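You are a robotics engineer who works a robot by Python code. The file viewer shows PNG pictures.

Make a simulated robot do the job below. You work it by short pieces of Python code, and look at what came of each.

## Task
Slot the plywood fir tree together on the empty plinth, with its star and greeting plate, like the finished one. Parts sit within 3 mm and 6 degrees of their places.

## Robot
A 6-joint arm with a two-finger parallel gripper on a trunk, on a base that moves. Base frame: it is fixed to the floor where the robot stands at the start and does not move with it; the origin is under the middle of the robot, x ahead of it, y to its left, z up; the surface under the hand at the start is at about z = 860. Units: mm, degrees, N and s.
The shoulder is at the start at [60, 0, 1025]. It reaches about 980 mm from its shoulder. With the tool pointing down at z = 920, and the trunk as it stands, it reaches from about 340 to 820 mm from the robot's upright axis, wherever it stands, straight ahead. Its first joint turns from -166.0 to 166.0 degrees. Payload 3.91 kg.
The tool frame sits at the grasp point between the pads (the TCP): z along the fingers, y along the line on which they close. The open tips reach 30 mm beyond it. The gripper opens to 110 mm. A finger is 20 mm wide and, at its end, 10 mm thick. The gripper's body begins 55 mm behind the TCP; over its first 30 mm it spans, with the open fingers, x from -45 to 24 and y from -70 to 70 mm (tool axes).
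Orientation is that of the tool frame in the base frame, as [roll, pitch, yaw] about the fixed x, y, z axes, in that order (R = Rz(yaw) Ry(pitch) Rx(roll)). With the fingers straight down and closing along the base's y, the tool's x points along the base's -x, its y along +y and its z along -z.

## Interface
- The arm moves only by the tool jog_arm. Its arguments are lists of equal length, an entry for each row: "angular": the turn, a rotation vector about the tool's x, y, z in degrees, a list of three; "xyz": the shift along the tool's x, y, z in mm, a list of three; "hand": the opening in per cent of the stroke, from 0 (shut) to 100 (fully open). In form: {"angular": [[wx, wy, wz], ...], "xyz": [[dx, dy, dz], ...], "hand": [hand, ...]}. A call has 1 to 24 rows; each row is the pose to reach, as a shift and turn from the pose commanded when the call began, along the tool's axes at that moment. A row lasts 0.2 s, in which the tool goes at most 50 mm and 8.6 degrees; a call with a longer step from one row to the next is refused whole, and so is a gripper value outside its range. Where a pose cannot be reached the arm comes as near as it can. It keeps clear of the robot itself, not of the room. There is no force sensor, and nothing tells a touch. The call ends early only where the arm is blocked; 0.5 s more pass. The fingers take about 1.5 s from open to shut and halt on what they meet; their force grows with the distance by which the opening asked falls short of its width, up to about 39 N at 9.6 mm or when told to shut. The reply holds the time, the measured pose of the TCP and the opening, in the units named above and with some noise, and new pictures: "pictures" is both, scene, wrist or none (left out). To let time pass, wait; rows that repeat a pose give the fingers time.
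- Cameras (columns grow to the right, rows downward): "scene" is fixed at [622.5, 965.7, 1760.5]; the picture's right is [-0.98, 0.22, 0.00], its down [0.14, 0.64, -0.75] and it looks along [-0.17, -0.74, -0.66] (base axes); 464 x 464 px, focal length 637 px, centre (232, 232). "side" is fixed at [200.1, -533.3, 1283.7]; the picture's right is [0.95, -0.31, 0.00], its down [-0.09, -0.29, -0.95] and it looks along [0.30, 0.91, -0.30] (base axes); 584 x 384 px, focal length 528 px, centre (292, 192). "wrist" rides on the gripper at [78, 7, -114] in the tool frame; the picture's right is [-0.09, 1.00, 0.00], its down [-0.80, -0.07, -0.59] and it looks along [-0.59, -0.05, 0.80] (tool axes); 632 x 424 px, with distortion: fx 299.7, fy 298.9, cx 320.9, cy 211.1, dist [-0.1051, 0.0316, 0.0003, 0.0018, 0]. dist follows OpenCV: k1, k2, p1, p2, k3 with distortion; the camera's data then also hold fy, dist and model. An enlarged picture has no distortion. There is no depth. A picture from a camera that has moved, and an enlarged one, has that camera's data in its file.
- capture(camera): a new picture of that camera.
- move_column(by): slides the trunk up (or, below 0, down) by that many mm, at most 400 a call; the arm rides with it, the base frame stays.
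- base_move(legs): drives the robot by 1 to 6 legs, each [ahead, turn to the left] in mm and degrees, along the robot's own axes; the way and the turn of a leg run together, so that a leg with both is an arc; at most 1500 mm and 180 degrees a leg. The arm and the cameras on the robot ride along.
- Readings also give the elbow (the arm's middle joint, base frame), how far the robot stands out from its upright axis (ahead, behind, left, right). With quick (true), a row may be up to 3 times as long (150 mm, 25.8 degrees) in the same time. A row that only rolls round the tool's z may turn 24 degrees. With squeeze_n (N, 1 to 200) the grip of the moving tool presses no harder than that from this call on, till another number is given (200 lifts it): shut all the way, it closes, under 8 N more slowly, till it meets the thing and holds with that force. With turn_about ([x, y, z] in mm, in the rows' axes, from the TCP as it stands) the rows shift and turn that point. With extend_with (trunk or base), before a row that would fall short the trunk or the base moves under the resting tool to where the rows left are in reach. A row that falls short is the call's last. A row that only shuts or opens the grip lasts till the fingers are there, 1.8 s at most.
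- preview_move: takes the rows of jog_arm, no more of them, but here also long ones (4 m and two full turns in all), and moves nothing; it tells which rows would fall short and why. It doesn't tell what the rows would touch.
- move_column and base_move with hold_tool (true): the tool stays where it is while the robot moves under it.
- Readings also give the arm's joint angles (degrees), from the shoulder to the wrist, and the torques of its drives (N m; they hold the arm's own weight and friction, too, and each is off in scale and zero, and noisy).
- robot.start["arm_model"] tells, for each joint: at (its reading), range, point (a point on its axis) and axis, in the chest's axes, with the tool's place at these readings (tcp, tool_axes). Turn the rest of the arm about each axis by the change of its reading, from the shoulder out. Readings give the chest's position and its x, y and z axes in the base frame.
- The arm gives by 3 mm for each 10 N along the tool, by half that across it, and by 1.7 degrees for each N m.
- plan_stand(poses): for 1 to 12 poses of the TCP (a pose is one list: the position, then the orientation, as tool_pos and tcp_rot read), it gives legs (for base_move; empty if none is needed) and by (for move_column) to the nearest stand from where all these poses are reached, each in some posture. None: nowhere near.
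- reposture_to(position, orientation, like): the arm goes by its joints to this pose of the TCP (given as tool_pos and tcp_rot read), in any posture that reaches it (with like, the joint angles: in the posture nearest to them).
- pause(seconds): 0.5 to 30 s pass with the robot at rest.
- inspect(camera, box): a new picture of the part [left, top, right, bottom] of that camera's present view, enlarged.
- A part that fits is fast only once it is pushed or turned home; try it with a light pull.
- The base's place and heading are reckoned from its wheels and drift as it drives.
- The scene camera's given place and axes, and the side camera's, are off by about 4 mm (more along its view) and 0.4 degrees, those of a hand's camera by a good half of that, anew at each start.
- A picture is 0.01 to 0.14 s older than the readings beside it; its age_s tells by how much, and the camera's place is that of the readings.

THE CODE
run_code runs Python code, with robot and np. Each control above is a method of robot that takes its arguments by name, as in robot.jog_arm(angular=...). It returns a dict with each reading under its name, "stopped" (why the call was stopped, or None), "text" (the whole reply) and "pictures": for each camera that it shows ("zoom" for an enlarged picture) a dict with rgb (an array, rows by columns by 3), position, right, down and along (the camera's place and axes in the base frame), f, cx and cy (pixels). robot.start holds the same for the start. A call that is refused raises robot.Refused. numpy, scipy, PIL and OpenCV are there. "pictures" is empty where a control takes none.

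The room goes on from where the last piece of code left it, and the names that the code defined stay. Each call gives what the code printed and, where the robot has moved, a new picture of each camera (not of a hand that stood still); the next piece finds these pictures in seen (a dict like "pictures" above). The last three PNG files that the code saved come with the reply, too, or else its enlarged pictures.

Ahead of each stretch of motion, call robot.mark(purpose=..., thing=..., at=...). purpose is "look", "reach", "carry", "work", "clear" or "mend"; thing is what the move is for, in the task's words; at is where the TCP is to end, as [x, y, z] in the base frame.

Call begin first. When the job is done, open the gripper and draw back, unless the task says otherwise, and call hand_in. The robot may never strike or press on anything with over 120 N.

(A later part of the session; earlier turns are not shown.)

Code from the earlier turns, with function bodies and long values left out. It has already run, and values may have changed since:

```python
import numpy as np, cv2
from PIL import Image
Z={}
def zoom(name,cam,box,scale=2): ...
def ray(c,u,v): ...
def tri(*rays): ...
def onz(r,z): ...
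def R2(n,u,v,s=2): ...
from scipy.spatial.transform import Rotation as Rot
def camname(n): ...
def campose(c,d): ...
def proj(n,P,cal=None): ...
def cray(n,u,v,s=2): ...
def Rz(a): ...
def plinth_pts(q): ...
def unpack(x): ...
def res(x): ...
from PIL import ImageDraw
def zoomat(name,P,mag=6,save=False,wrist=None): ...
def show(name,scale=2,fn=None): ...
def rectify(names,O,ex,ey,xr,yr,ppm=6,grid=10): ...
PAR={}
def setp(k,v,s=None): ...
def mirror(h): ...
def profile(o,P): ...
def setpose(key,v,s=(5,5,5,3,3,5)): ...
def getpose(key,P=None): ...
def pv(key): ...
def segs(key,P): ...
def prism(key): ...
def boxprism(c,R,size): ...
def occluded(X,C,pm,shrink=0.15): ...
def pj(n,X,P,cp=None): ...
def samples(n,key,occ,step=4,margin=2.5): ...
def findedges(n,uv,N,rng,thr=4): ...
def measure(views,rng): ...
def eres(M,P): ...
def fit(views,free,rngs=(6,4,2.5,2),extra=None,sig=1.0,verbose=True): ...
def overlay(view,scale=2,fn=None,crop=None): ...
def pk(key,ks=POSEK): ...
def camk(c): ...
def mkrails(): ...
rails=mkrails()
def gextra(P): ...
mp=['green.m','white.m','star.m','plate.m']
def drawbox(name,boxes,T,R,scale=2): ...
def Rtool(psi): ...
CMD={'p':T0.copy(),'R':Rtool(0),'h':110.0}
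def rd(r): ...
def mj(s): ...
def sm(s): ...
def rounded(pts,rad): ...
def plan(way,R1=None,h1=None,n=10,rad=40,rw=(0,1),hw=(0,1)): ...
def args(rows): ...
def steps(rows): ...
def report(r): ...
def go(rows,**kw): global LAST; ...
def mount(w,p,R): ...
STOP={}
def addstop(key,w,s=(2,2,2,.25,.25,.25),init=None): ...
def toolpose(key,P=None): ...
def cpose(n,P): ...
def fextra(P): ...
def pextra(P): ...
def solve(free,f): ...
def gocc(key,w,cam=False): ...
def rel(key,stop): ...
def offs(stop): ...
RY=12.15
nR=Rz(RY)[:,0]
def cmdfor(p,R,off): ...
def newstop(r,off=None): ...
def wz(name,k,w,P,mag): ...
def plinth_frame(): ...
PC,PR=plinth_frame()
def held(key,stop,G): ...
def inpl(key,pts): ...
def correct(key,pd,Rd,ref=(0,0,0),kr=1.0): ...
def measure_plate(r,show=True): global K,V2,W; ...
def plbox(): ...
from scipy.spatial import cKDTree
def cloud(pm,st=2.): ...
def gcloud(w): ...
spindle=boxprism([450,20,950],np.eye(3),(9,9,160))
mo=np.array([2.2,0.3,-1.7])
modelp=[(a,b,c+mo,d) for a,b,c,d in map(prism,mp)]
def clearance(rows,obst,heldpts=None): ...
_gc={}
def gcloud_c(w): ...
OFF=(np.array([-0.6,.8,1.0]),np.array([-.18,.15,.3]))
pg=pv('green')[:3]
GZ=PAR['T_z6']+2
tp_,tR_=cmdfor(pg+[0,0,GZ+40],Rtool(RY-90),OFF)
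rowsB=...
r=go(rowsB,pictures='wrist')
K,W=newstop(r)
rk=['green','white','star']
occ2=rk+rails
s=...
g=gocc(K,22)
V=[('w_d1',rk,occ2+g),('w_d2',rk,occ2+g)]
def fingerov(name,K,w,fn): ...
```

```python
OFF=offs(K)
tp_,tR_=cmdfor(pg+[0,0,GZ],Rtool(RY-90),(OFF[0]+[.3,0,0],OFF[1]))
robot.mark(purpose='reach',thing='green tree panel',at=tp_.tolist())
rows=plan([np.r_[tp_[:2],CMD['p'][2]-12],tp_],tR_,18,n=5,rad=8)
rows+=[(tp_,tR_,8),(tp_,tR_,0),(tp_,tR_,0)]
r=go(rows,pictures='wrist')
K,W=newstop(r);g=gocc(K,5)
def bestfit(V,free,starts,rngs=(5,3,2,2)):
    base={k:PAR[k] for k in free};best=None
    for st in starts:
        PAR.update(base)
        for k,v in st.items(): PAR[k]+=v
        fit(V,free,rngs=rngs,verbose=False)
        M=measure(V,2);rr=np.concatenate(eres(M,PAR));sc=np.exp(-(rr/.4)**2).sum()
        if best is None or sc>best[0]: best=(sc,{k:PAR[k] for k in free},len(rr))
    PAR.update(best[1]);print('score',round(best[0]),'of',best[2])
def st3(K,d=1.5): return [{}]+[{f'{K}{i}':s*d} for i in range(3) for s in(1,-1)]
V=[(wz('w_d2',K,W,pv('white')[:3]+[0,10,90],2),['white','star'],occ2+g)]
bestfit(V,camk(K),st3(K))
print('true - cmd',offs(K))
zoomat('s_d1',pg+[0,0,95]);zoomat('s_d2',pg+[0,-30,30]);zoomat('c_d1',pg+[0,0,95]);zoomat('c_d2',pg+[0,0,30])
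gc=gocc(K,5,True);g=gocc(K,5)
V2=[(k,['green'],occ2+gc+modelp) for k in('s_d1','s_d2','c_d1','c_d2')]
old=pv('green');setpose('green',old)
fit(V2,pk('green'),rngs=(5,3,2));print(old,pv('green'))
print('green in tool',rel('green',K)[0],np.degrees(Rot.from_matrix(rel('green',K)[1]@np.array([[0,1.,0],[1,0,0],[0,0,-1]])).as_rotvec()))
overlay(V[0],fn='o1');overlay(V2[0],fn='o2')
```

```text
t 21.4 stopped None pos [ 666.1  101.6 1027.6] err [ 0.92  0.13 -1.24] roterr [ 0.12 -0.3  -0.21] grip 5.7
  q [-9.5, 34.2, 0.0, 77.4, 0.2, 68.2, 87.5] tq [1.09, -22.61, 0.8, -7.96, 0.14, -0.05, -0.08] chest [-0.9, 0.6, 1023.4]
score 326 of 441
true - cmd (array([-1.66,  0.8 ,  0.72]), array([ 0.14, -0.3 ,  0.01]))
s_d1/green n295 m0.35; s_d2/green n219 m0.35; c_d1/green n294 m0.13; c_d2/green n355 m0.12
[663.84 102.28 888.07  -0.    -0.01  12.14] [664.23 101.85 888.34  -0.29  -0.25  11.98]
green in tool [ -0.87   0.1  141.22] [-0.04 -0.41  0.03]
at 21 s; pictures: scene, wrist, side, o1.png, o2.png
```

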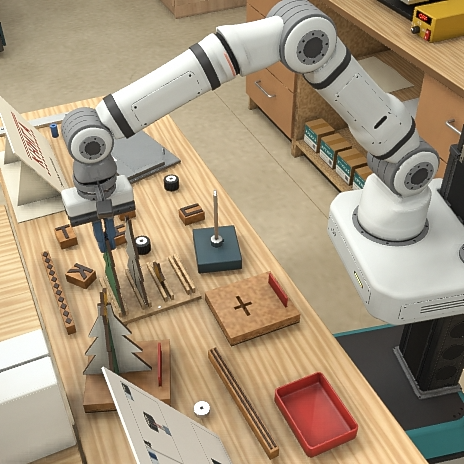

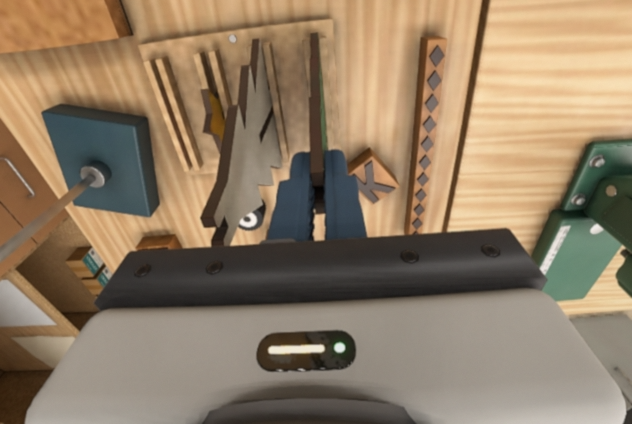

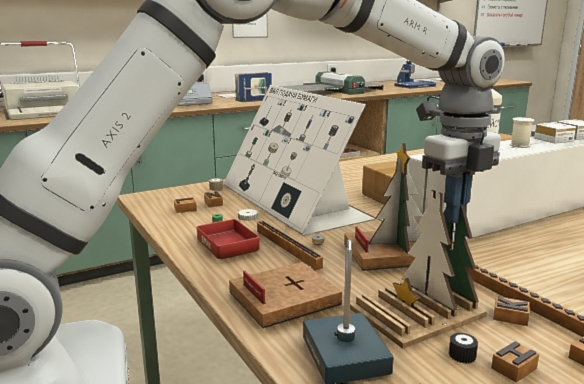

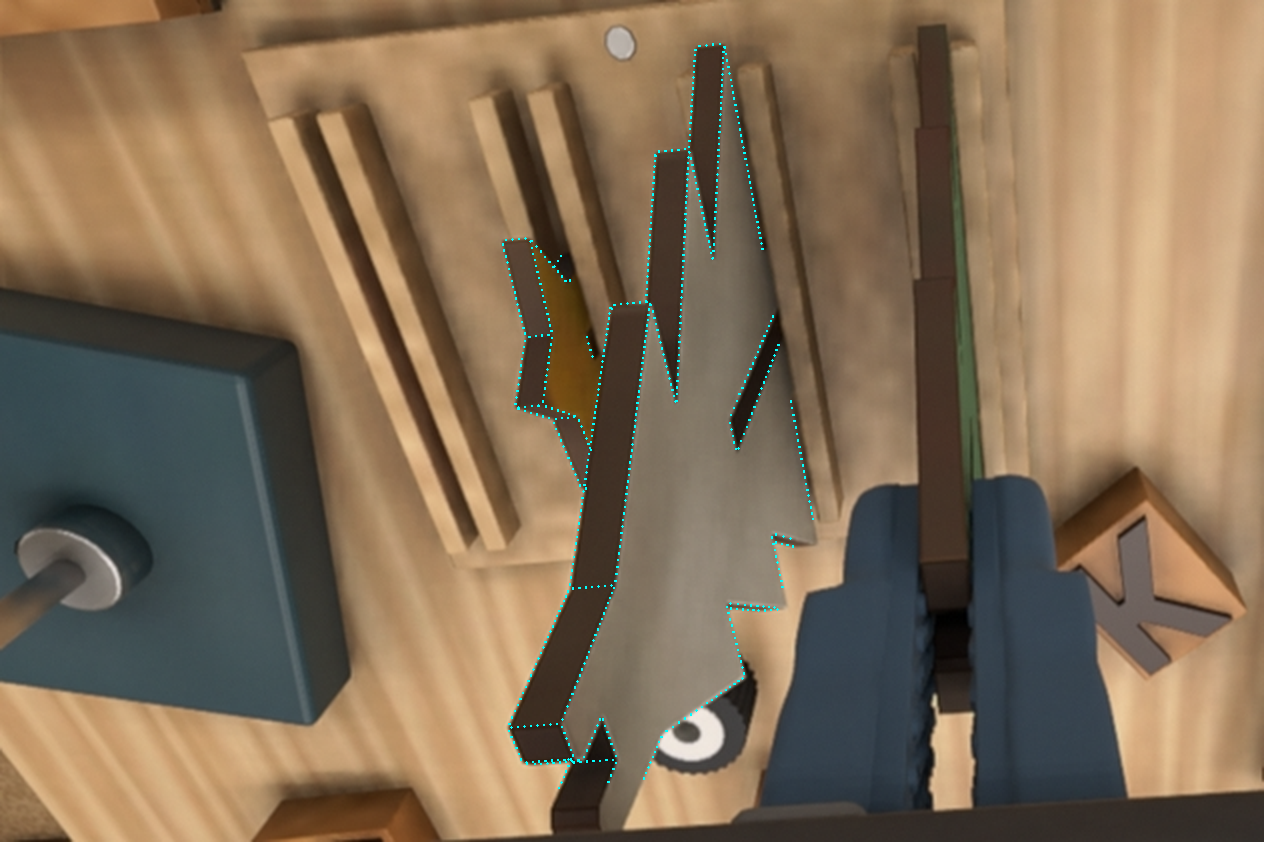

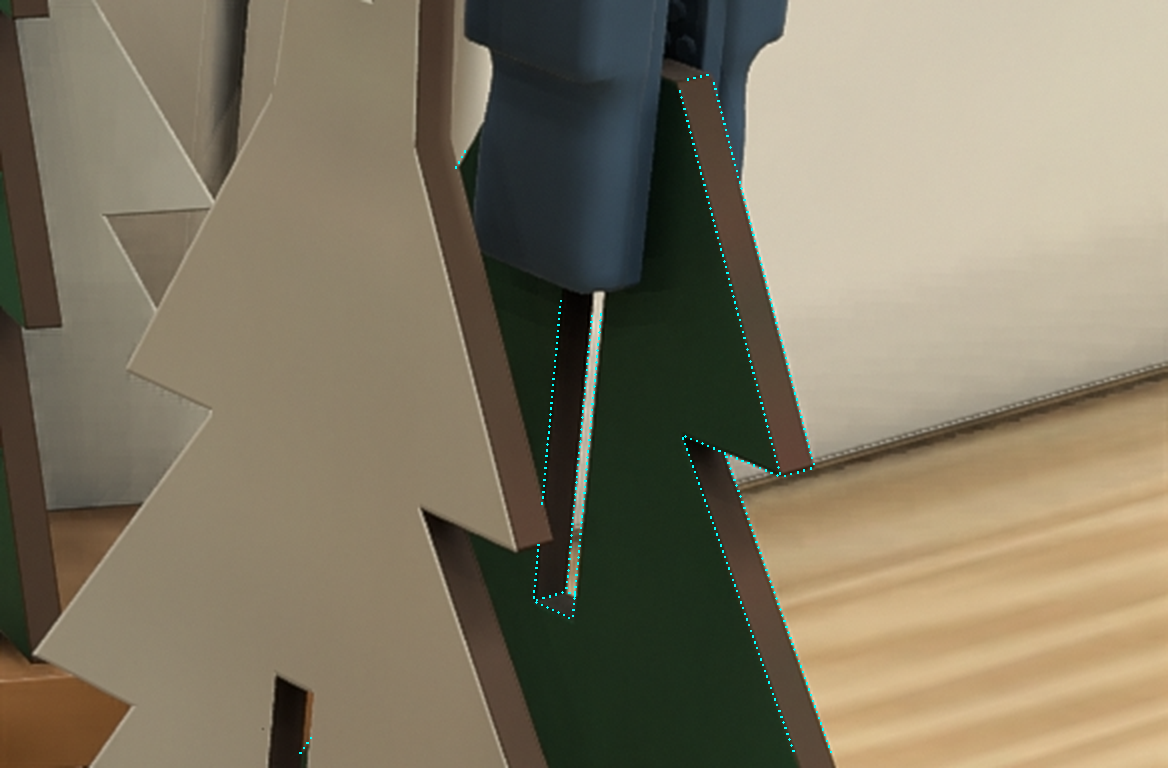

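```python
GR=rel('green',K);OFF=offs(K)
OFFp=(np.array([0.,0.2,1.3]),np.array([-.2,.1,.14]))
def toolfor(pd,Rd,G): R=Rd@G[1].T;return np.array(pd,float)-R@G[0],R
tp_,tR_=cmdfor(*toolfor(PC+[0,0,15.3+6.5],PR,GR),OFFp)
p0=CMD['p'].copy();top=p0[2]+205
rows=plan([np.r_[p0[:2],top],np.r_[p0[:2]+(tp_-p0)[:2]*.45,top],np.r_[tp_[:2],tp_[2]+70],tp_],tR_,0,n=24,rad=[42,60,45],rw=(.3,.8))
print(steps(rows),tp_)
HP=cloud(prism('green'));p,R=toolpose(K);HP=(HP-p)@R
clearance(rows,{'white':[prism('white')],'star':[prism('star')],'plate':[prism('plate')],'spindle':[spindle],'model':modelp},HP)
print(np.array([r_[0] for r_ in rows]))
print(robot.preview_move(**args(rows))['text'])
```

```text
(np.float64(33.39590431377463), np.float64(0.11552915202930837)) [ 436.3   189.64 1049.32]
white [23 23 23 23 27 35 38 38 38 32 25 24 39 59 80 99 99 99 99 99 99 99 99 99]
star [83 83 83 83 83 85 94 99 99 99 99 99 99 99 99 99 99 99 99 99 99 99 99 99]
plate [99 99 99 99 99 99 99 99 99 99 99 99 99 99 99 99 99 99 82 70 66 66 66 66]
spindle [99 99 99 99 99 99 99 99 99 99 99 99 99 99 99 98 98 99 99 99 99 99 99 99]
model [72 72 74 78 83 86 95 99 99 99 99 99 99 99 99 99 99 99 99 99 99 99 99 99]
[[ 665.18  101.47 1031.55]
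 [ 665.18  101.47 1039.39]
 [ 665.18  101.47 1051.88]
 [ 665.18  101.47 1068.56]
 [ 665.18  101.47 1088.97]
 [ 665.18  101.47 1112.64]
 [ 665.18  101.47 1139.09]
 [ 665.18  101.47 1167.88]
 [ 664.9   101.58 1198.52]
 [ 652.07  106.52 1226.35]
 [ 622.67  117.85 1233.84]
 [ 591.56  129.83 1231.96]
 [ 561.59  141.38 1222.92]
 [ 534.55  151.79 1207.29]
 [ 511.13  160.82 1187.4 ]
 [ 489.33  169.22 1167.56]
 [ 468.85  177.1  1148.93]
 [ 452.06  183.57 1129.64]
 [ 441.76  187.54 1108.78]
 [ 437.21  189.29 1089.01]
 [ 436.3   189.64 1072.37]
 [ 436.3   189.64 1059.88]
 [ 436.3   189.64 1052.04]
 [ 436.3   189.64 1049.32]]
every row is in reach
at 21 s; pictures: scene, wrist, side
```

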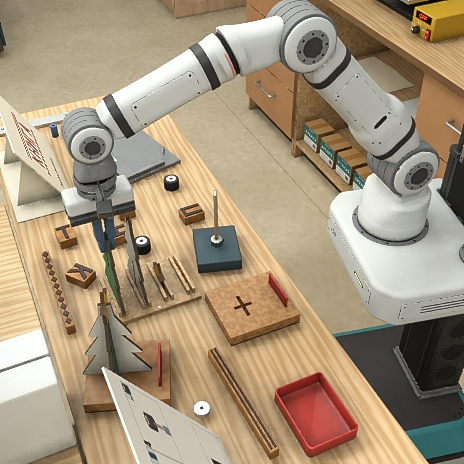

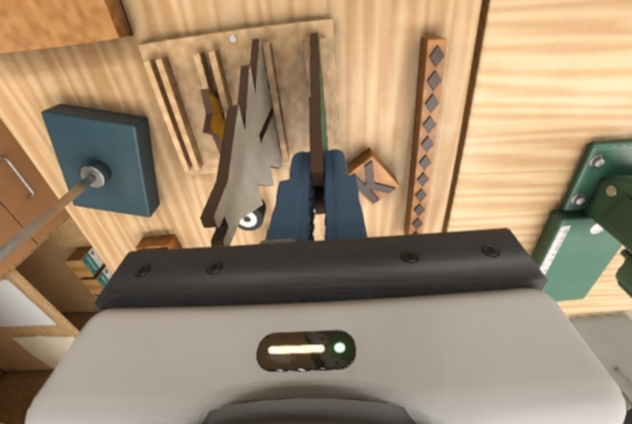

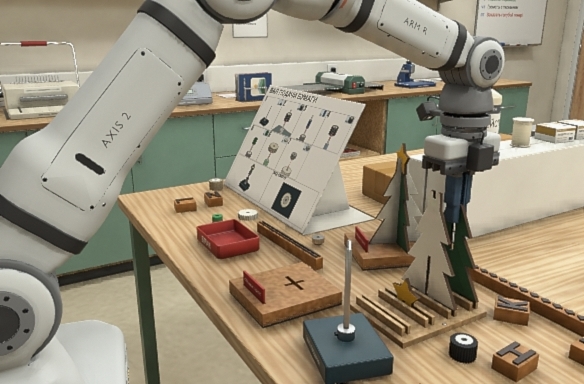

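```python
robot.mark(purpose='carry',thing='green tree panel',at=(tp_-[0,0,21]).tolist())
r=go(rows,pictures='wrist')
OFF=OFFp
def stp(key,d=1.2): return [{}]+[{f'{key}_{a}':s*d} for a in'xyz' for s in(1,-1)]
def measure_green(r,show=True):
    global K,W,V2
    K,W=newstop(r);held('green',K,GR);p=pv('green')[:3]
    wz('w_e1',K,W,PC+PR@[-20,0,0],3);wz('w_e2',K,W,p+PR@[0,25,40],4)
    zoomat('s_e1',p+[0,0,8]);zoomat('s_e2',p+[0,0,90]);zoomat('c_e1',p+[0,0,8]);zoomat('c_e2',p+[0,0,90])
    g=gocc(K,5)
    bestfit([('w_e1',['plinth'],['plate','green']+g)],camk(K),st3(K))
    held('green',K,GR);g=gocc(K,5);gc=gocc(K,5,True);pl=plbox()
    V2=[(k,['green'],['green','plate',pl]+gc) for k in('s_e1','c_e1','s_e2','c_e2')]
    bestfit(V2,pk('green'),stp('green'))
    V2+=[('w_e2',['green'],['green',pl]+g),('w_e1',['plinth'],['plate','green']+g)]
    sd=fit(V2,pk('green')+camk(K),rngs=(2,2))
    print(pv('green'))
    print('tab corners rel. slot',inpl('green',[[0,-PAR['T_gtab'],-PAR['T_th']],[0,PAR['T_gtab'],-PAR['T_th']]]))
    print('green in tool',rel('green',K)[0],'true - cmd',offs(K))
    if show: overlay((V2[0][0],['green','plinth'],V2[0][2]),fn='o1');overlay((V2[1][0],['green','plinth'],V2[1][2]),fn='o2');overlay(('w_e1',['green','plinth'],['plate','green']+g),fn='o3')
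measure_green(r)
```

```text
t 26.6 stopped None pos [ 436.2  189.6 1047.8] err [-0.1  -0.04 -1.52] roterr [0.11 0.02 0.02] grip 5.6
  q [-26.4, 7.0, 0.0, 114.9, 0.8, 57.9, 104.7] tq [1.2, -13.24, 0.85, -7.54, 0.12, 0.07, -0.07] chest [-0.9, 0.6, 1023.4]
score 188 of 327
score 803 of 1371
s_e1/green n303 m0.48; c_e1/green n406 m0.13; s_e2/green n332 m0.41; c_e2/green n329 m0.12; w_e2/green n241 m0.41; w_e1/plinth n340 m0.21
[435.84 190.33 908.43   0.33  -0.15  11.26]
tab corners rel. slot [[ -0.37 -25.19   5.38]
 [ -0.25  26.23   5.67]]
green in tool [  0.79   0.06 139.82] true - cmd (array([ 0.46, -2.23, -1.11]), array([0.28, 0.32, 0.09]))
at 27 s; pictures: scene, wrist, side, o1.png, o2.png, o3.png
```

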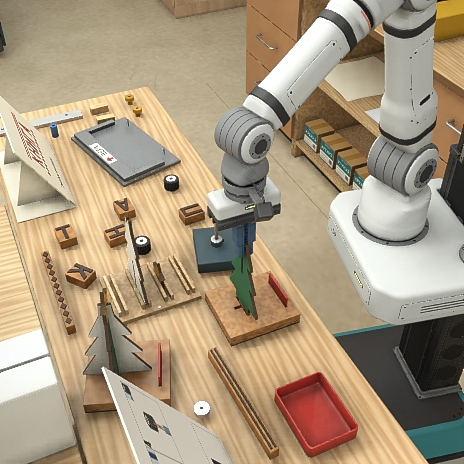

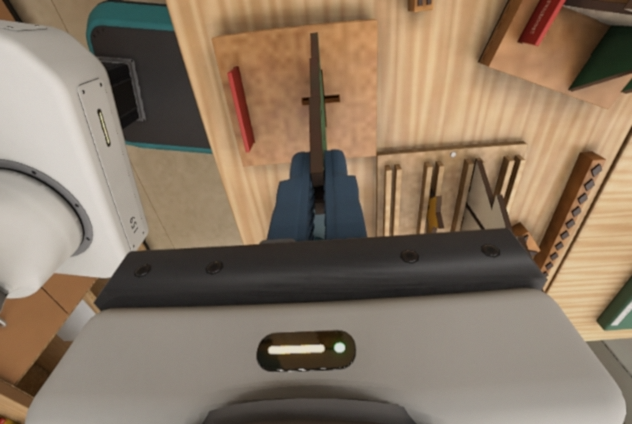

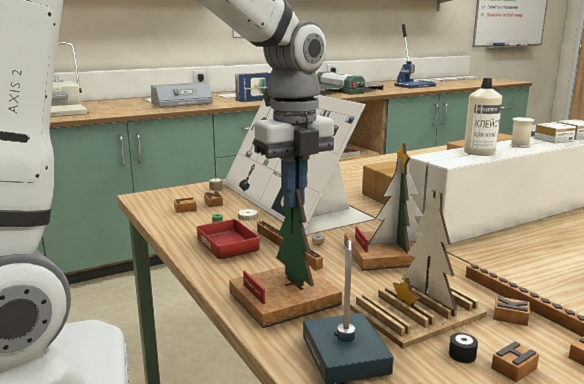

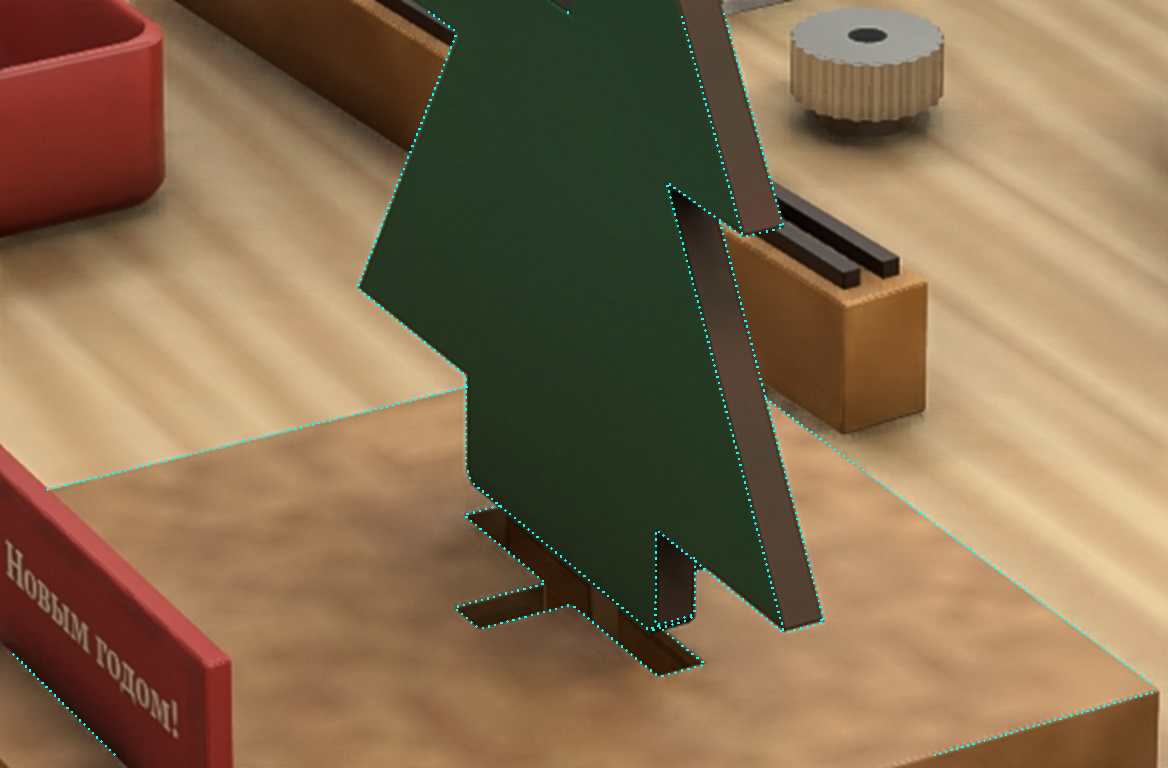

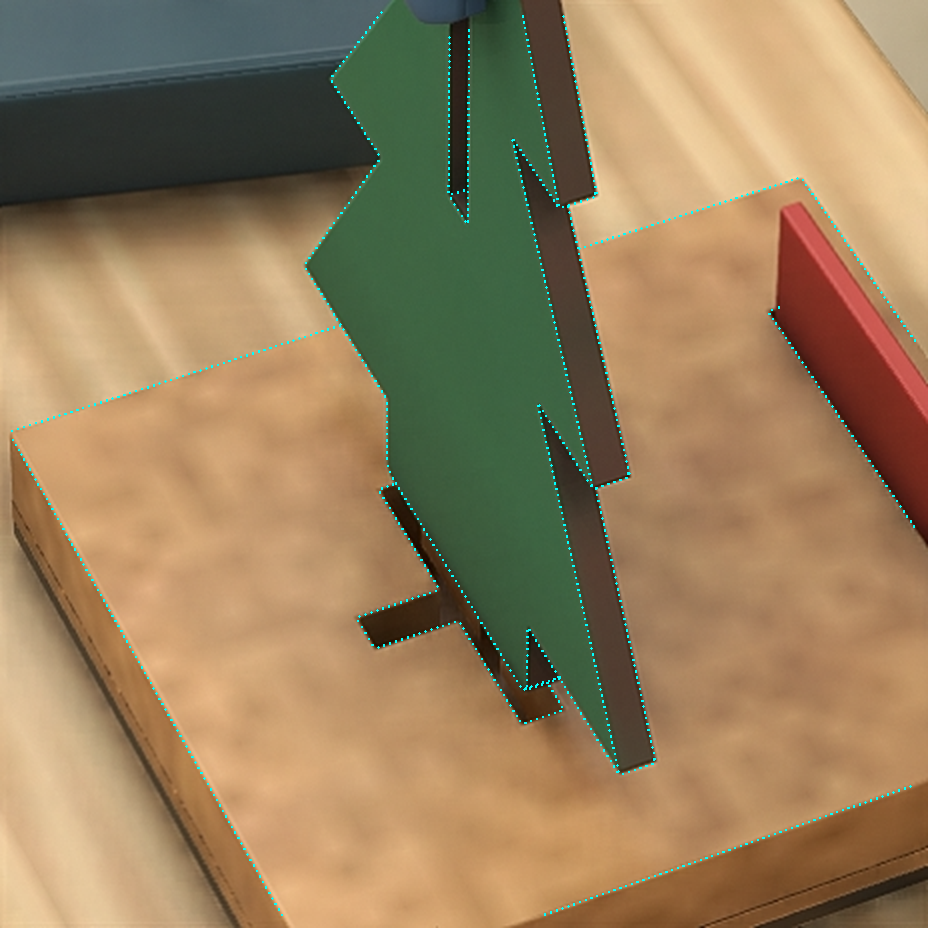

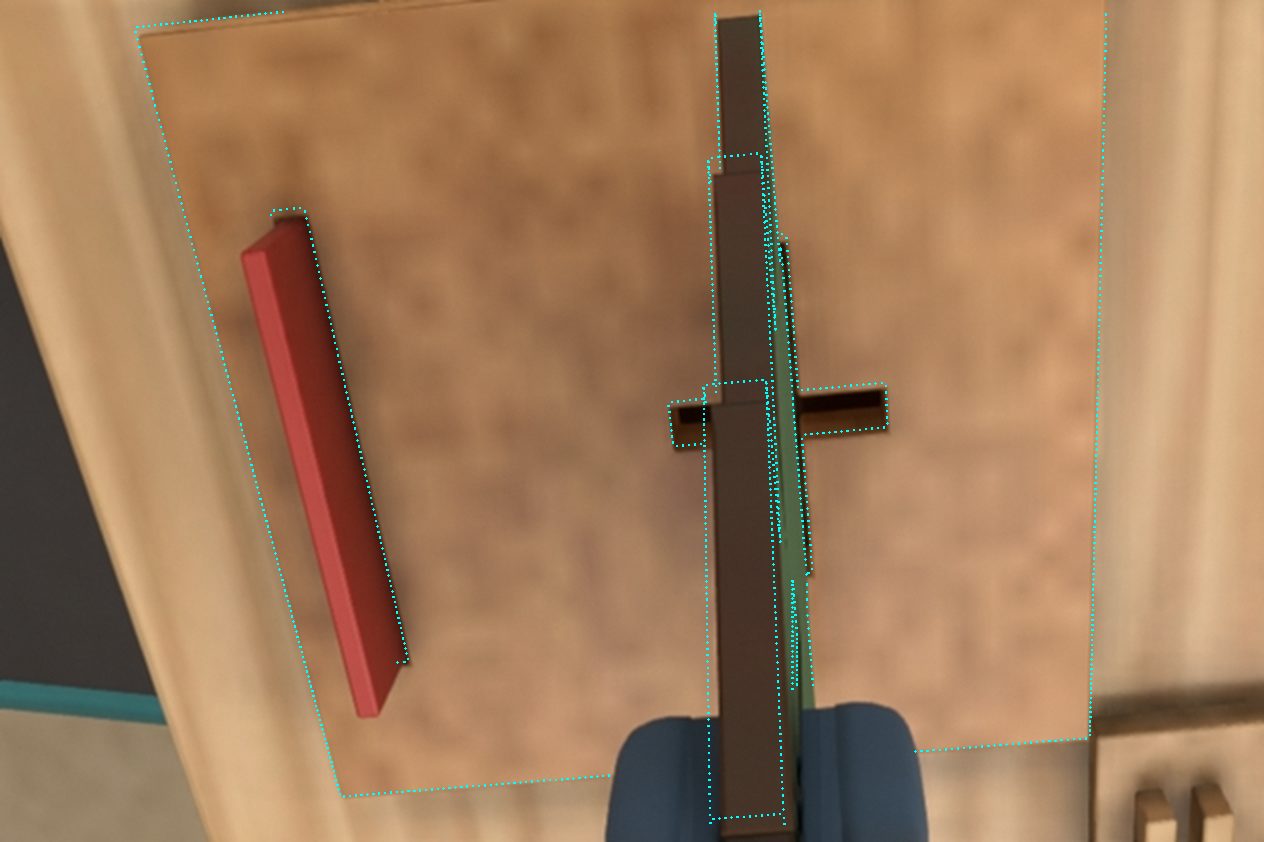

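```python
def tool_from(key,K,G):
    q,Q=getpose(key);R=Q@G[1].T;p=q-R@G[0];p0,R0_=STOP[K]
    d=np.r_[p-p0,np.degrees(Rot.from_matrix(R@R0_.T).as_rotvec())]
    for i in range(6): PAR[f'{K}{i}']=d[i]
def fit_green(show=True):
    global V2
    g=gocc(K,5);gc=gocc(K,5,True);pl=plbox()
    V2=[(k,['green'],['green','plate',pl]+gc) for k in('s_e1','c_e1','s_e2','c_e2')]
    bestfit(V2,pk('green'),stp('green'))
    print('fixed only',pv('green'),inpl('green',[[0,-PAR['T_gtab'],-PAR['T_th']],[0,PAR['T_gtab'],-PAR['T_th']]]).ravel())
    tool_from('green',K,GR);g=gocc(K,5)
    Vw=[('w_e2',['green'],['green',pl]+g),('w_e1',['plinth'],['plate','green']+g)]
    bestfit(Vw,camk(K),st3(K,.8),rngs=(3,2,2))
    V2+=Vw
    sd=fit(V2,pk('green')+camk(K),rngs=(2,2))
    print(pv('green'))
    print('tab corners rel. slot',inpl('green',[[0,-PAR['T_gtab'],-PAR['T_th']],[0,PAR['T_gtab'],-PAR['T_th']]]))
    print('green in tool',rel('green',K)[0],'true - cmd',offs(K))
    if show: overlay((V2[0][0],['green','plinth'],V2[0][2]),fn='o1');overlay(('w_e1',['green','plinth'],['plate','green']+g),fn='o3')
fit_green()
def measure_green(r,show=True):
    global K,W
    K,W=newstop(r);held('green',K,GR);p=pv('green')[:3]
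    wz('w_e1',K,W,PC+PR@[-20,10,0],2.6);wz('w_e2',K,W,p+PR@[0,25,40],4)
    zoomat('s_e1',p+[0,0,15]);zoomat('s_e2',p+[0,0,90]);zoomat('c_e1',p+[0,0,15]);zoomat('c_e2',p+[0,0,90])
    fit_green(show)
```

```text
score 801 of 1368
fixed only [435.81 190.27 908.4    0.3   -0.13  11.27] [ -0.4  -25.25   5.36  -0.3   26.17   5.63]
score 425 of 778
s_e1/green n305 m0.63; c_e1/green n404 m0.11; s_e2/green n333 m0.43; c_e2/green n328 m0.10; w_e2/green n395 m0.13; w_e1/plinth n379 m0.37
[435.81 190.24 908.37   0.28  -0.12  11.3 ]
tab corners rel. slot [[ -0.41 -25.29   5.34]
 [ -0.33  26.13   5.59]]
green in tool [ -0.29   0.11 140.19] true - cmd (array([-0.56, -0.28, -0.77]), array([-0.13,  0.02,  0.13]))
at 27 s; pictures: o1.png, o3.png
```

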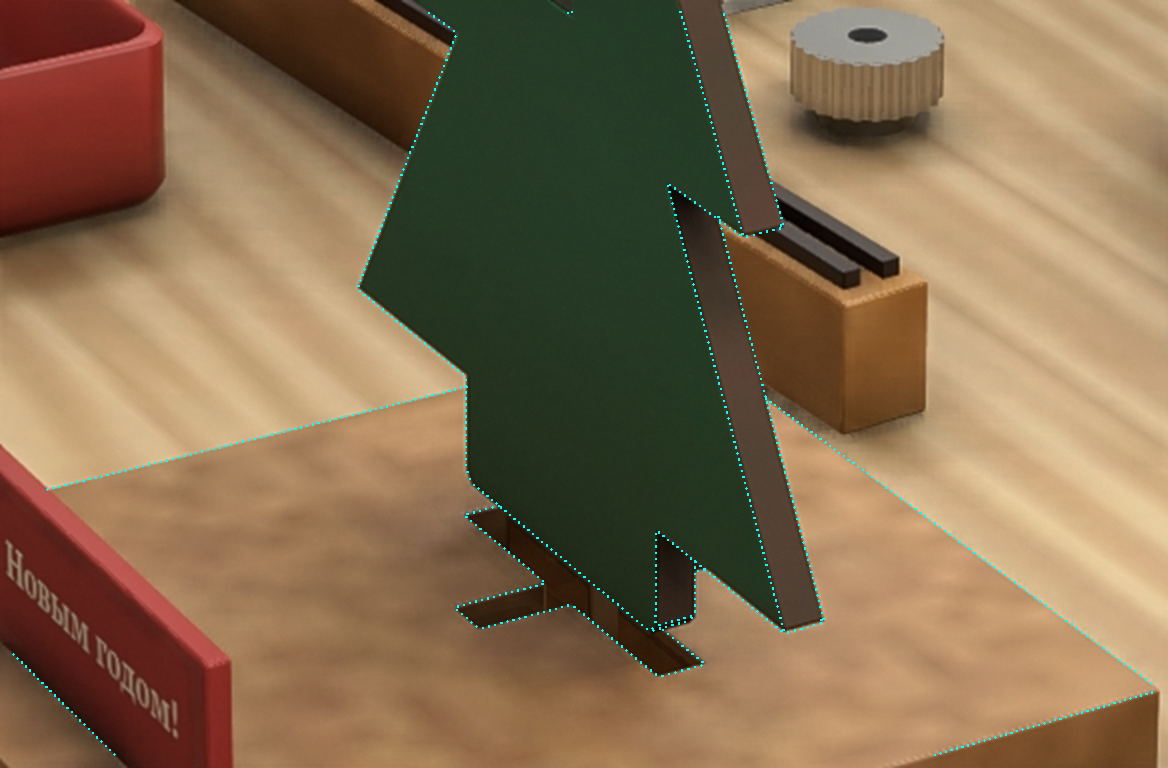

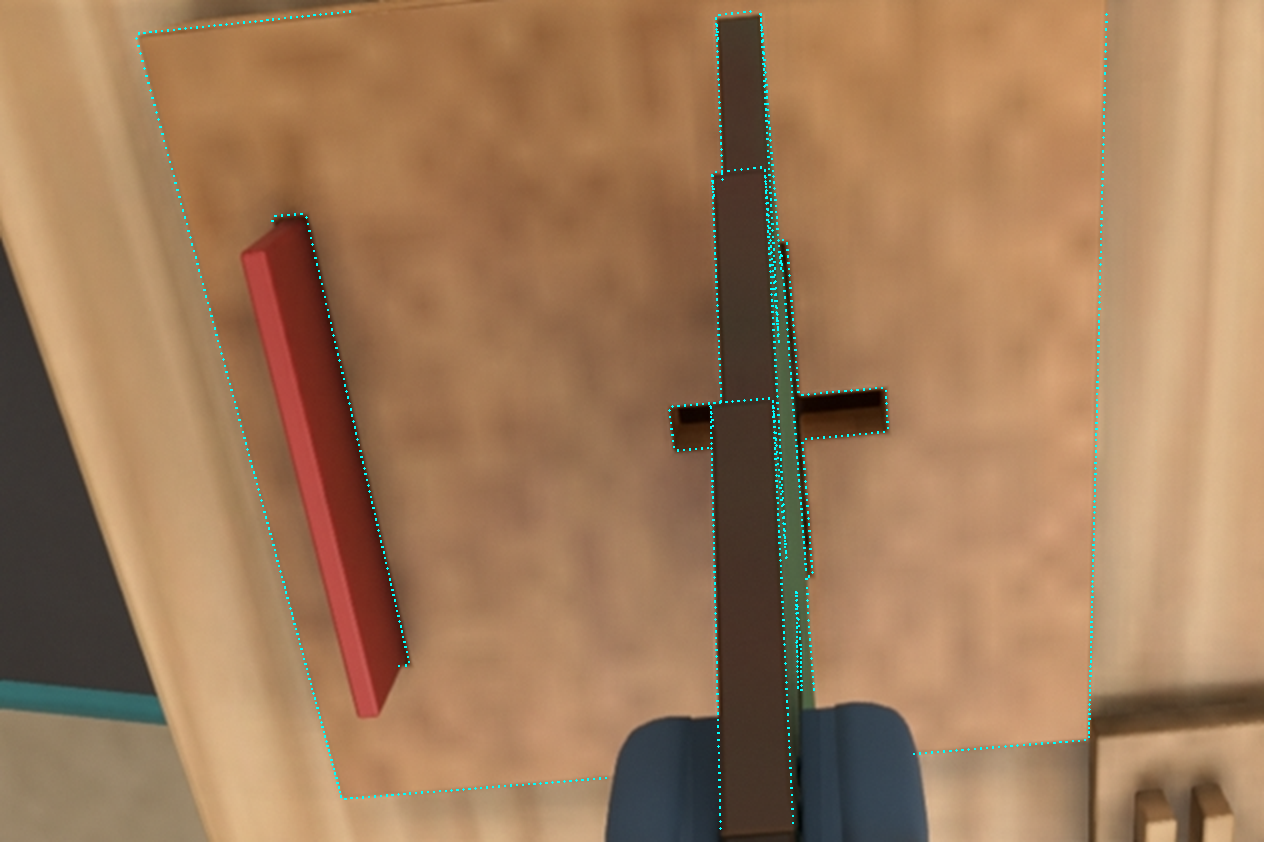

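```python
OFF=offs(K);GR=rel('green',K)
p1,R1=correct('green',PC+[0,0,15.3+1.2],PR,ref=(0,0,-15.3),kr=0)
print(p1-CMD['p'])
r=go(plan([p1],R1,0,n=3),pictures='wrist')
measure_green(r)
```

```text
[ 0.44 -0.34 -4.27]
t 27.6 stopped None pos [ 436.7  188.8 1044.1] err [-0.04 -0.5  -0.96] roterr [ 0.11  0.02 -0.08] grip 5.6
  q [-26.3, 7.3, 0.0, 115.2, 0.8, 57.2, 104.7] tq [0.61, -12.17, 0.87, -7.71, 0.05, 0.12, -0.03] chest [-1.0, 0.6, 1023.4]
score 824 of 1376
fixed only [436.23 189.66 904.66   0.33  -0.19  11.27] [ -0.1  -25.93   1.61   0.01  25.49   1.91]
score 428 of 767
s_e1/green n313 m0.42; c_e1/green n407 m0.10; s_e2/green n335 m0.45; c_e2/green n320 m0.08; w_e2/green n393 m0.22; w_e1/plinth n375 m0.27
[436.2  189.54 904.62   0.29  -0.16  11.28]
tab corners rel. slot [[ -0.16 -26.05   1.59]
 [ -0.06  25.38   1.85]]
green in tool [  0.32   0.08 140.24] true - cmd (array([-0.57, -1.82, -0.21]), array([ 0.11, -0.02,  0.13]))
at 28 s; pictures: scene, wrist, side, o1.png, o3.png
```

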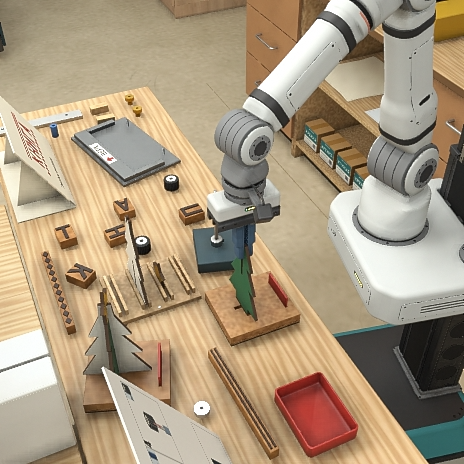

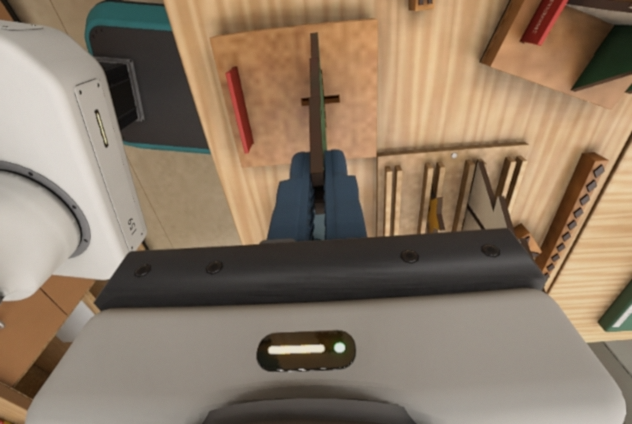

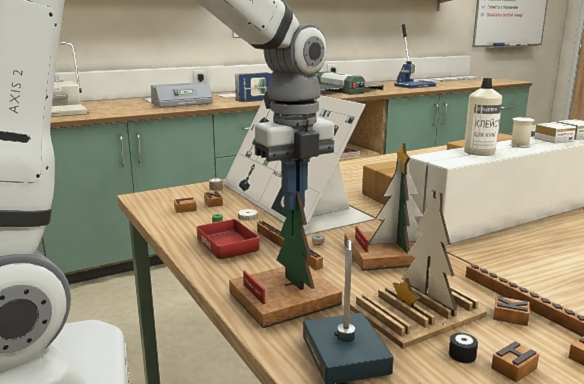

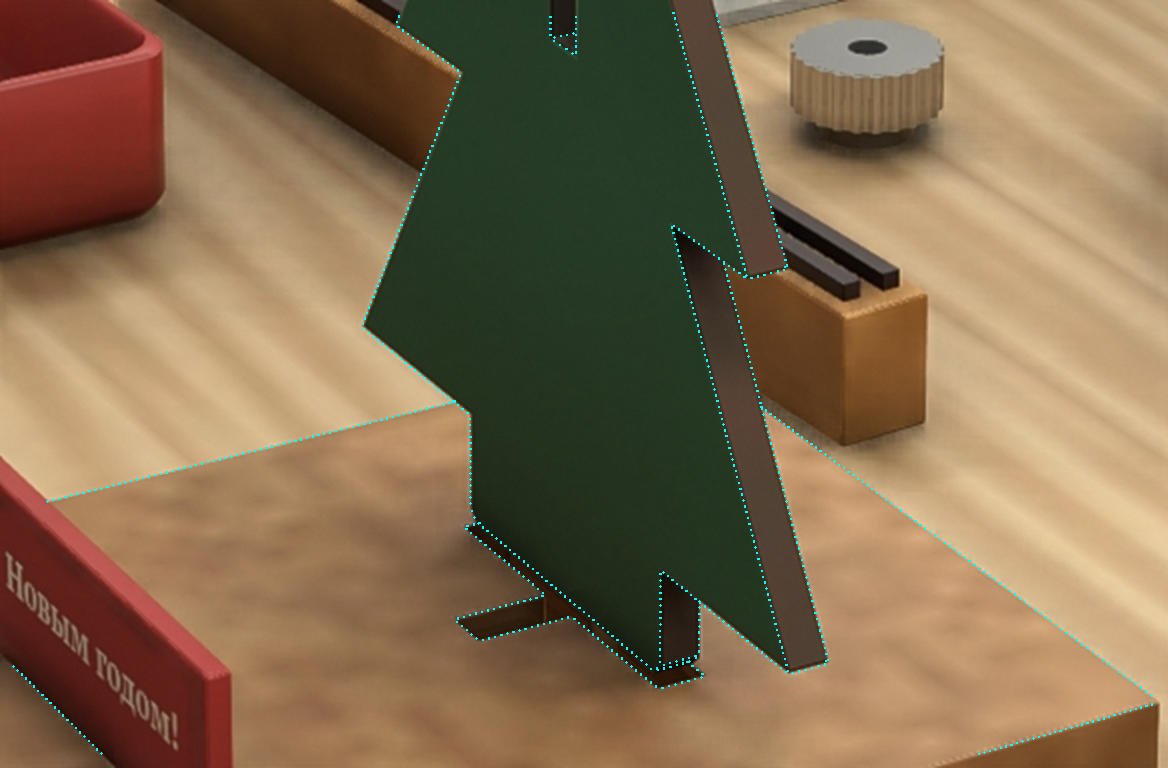

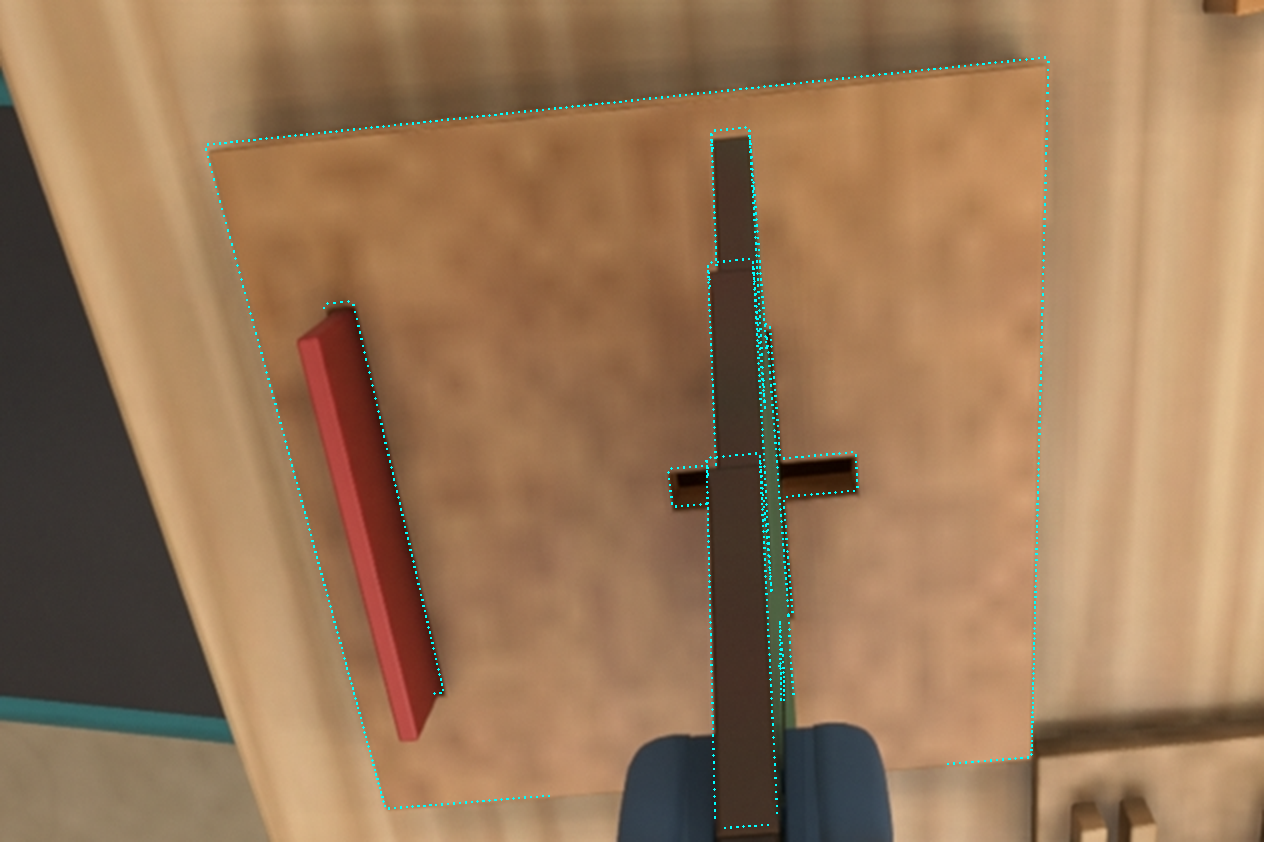

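```python
OFF=(np.array([-.55,-.5,-.3]),np.array([-.13,0.,.13]));GR=(np.array([-.6,.1,140.3]),GR[1])
r=go(plan([CMD['p']+PR@[.05,.15,-4.6]],None,0,n=3),pictures='wrist')
def quick(key,occ,dz=(15,90),G=None,w=5):
    global K,W,V2
    K,W=newstop(r);held(key,K,G or GR);p=pv(key)[:3];gc=gocc(K,w,True);V2=[]
    for i,z in enumerate(dz):
        for c in 'sc': zoomat(f'{c}_e{i}',p+[0,0,z]);V2.append((f'{c}_e{i}',[key],occ+gc))
    bestfit(V2,pk(key),stp(key));print(key,pv(key))
quick('green',['green','plate',plbox()])
print(inpl('green',[[0,-PAR['T_gtab'],-PAR['T_th']],[0,PAR['T_gtab'],-PAR['T_th']]]))
overlay(V2[0],fn='o1')
```

```text
t 28.5 stopped None pos [ 436.4  188.8 1040.6] err [-0.36 -0.66  0.14] roterr [0.11 0.02 0.02] grip 5.6
  q [-26.3, 7.7, 0.0, 115.6, 0.8, 56.5, 104.6] tq [1.14, -12.57, 0.88, -7.21, 0.16, -0.04, -0.09] chest [-1.0, 0.6, 1023.4]
score 809 of 1316
green [436.39 189.81 899.99   0.31  -0.15  11.26]
[[  0.08 -25.82  -3.05]
 [  0.19  25.6   -2.77]]
at 29 s; pictures: scene, wrist, side, o1.png
```

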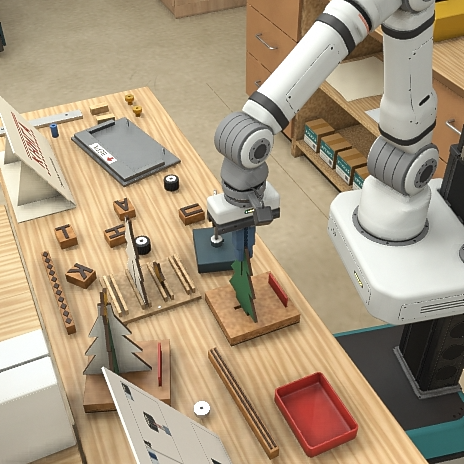

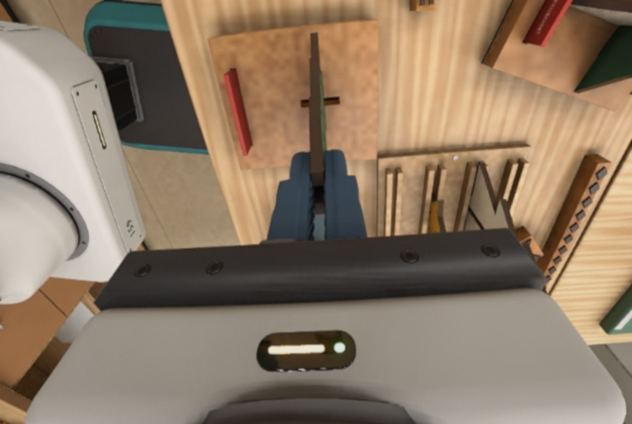

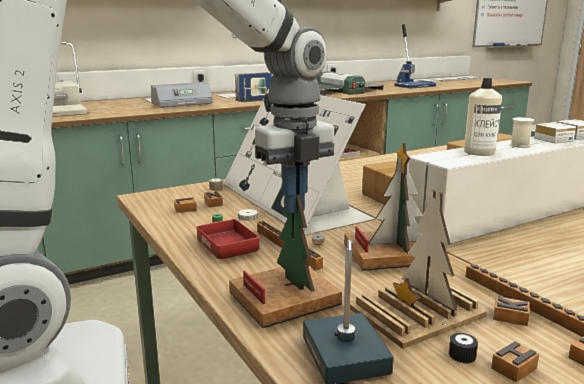

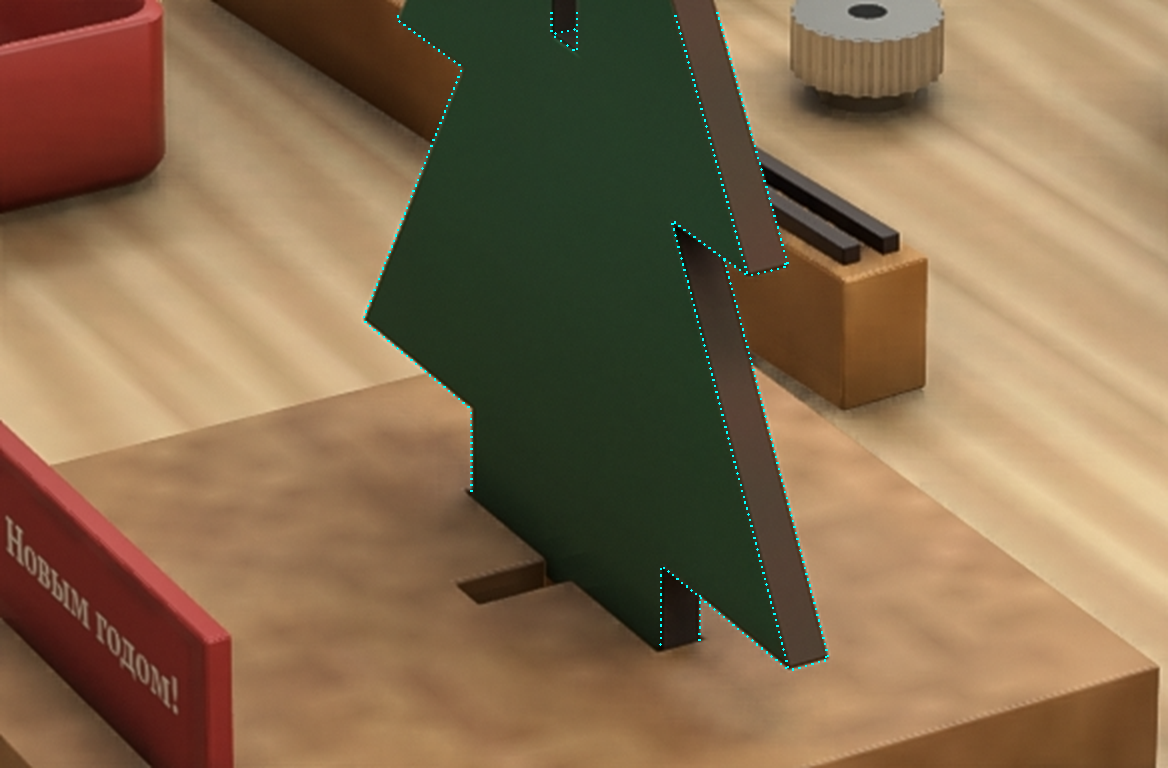

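```python
robot.mark(purpose='work',thing='green tree panel',at=(CMD['p']+[0,0,-12.9]).tolist())
r=go(plan([CMD['p']+PR@[-.1,0.1,-12.9]],None,0,n=5),pictures='wrist')
quick('green',['green','plate',plbox()])
print(inpl('green',[[0,-PAR['T_gtab'],-PAR['T_th']],[0,PAR['T_gtab'],-PAR['T_th']],[0,0,139]]))
overlay(V2[0],fn='o1')
```

```text
t 29.8 stopped None pos [ 436.7  190.5 1028.4] err [0.06 0.96 0.84] roterr [ 0.02 -0.    0.02] grip 5.6
  q [-26.5, 8.5, 0.0, 116.6, 0.7, 54.6, 104.8] tq [1.41, -12.17, 0.89, -5.98, 0.26, 0.01, -0.09] chest [-1.2, 0.5, 1023.5]
score 786 of 1265
green [435.9  190.45 887.96   0.07  -0.07  11.34]
[[ -0.27 -25.16 -14.97]
 [ -0.22  26.27 -14.91]
 [ -0.43   0.36 139.36]]
at 30 s; pictures: scene, wrist, side, o1.png
```

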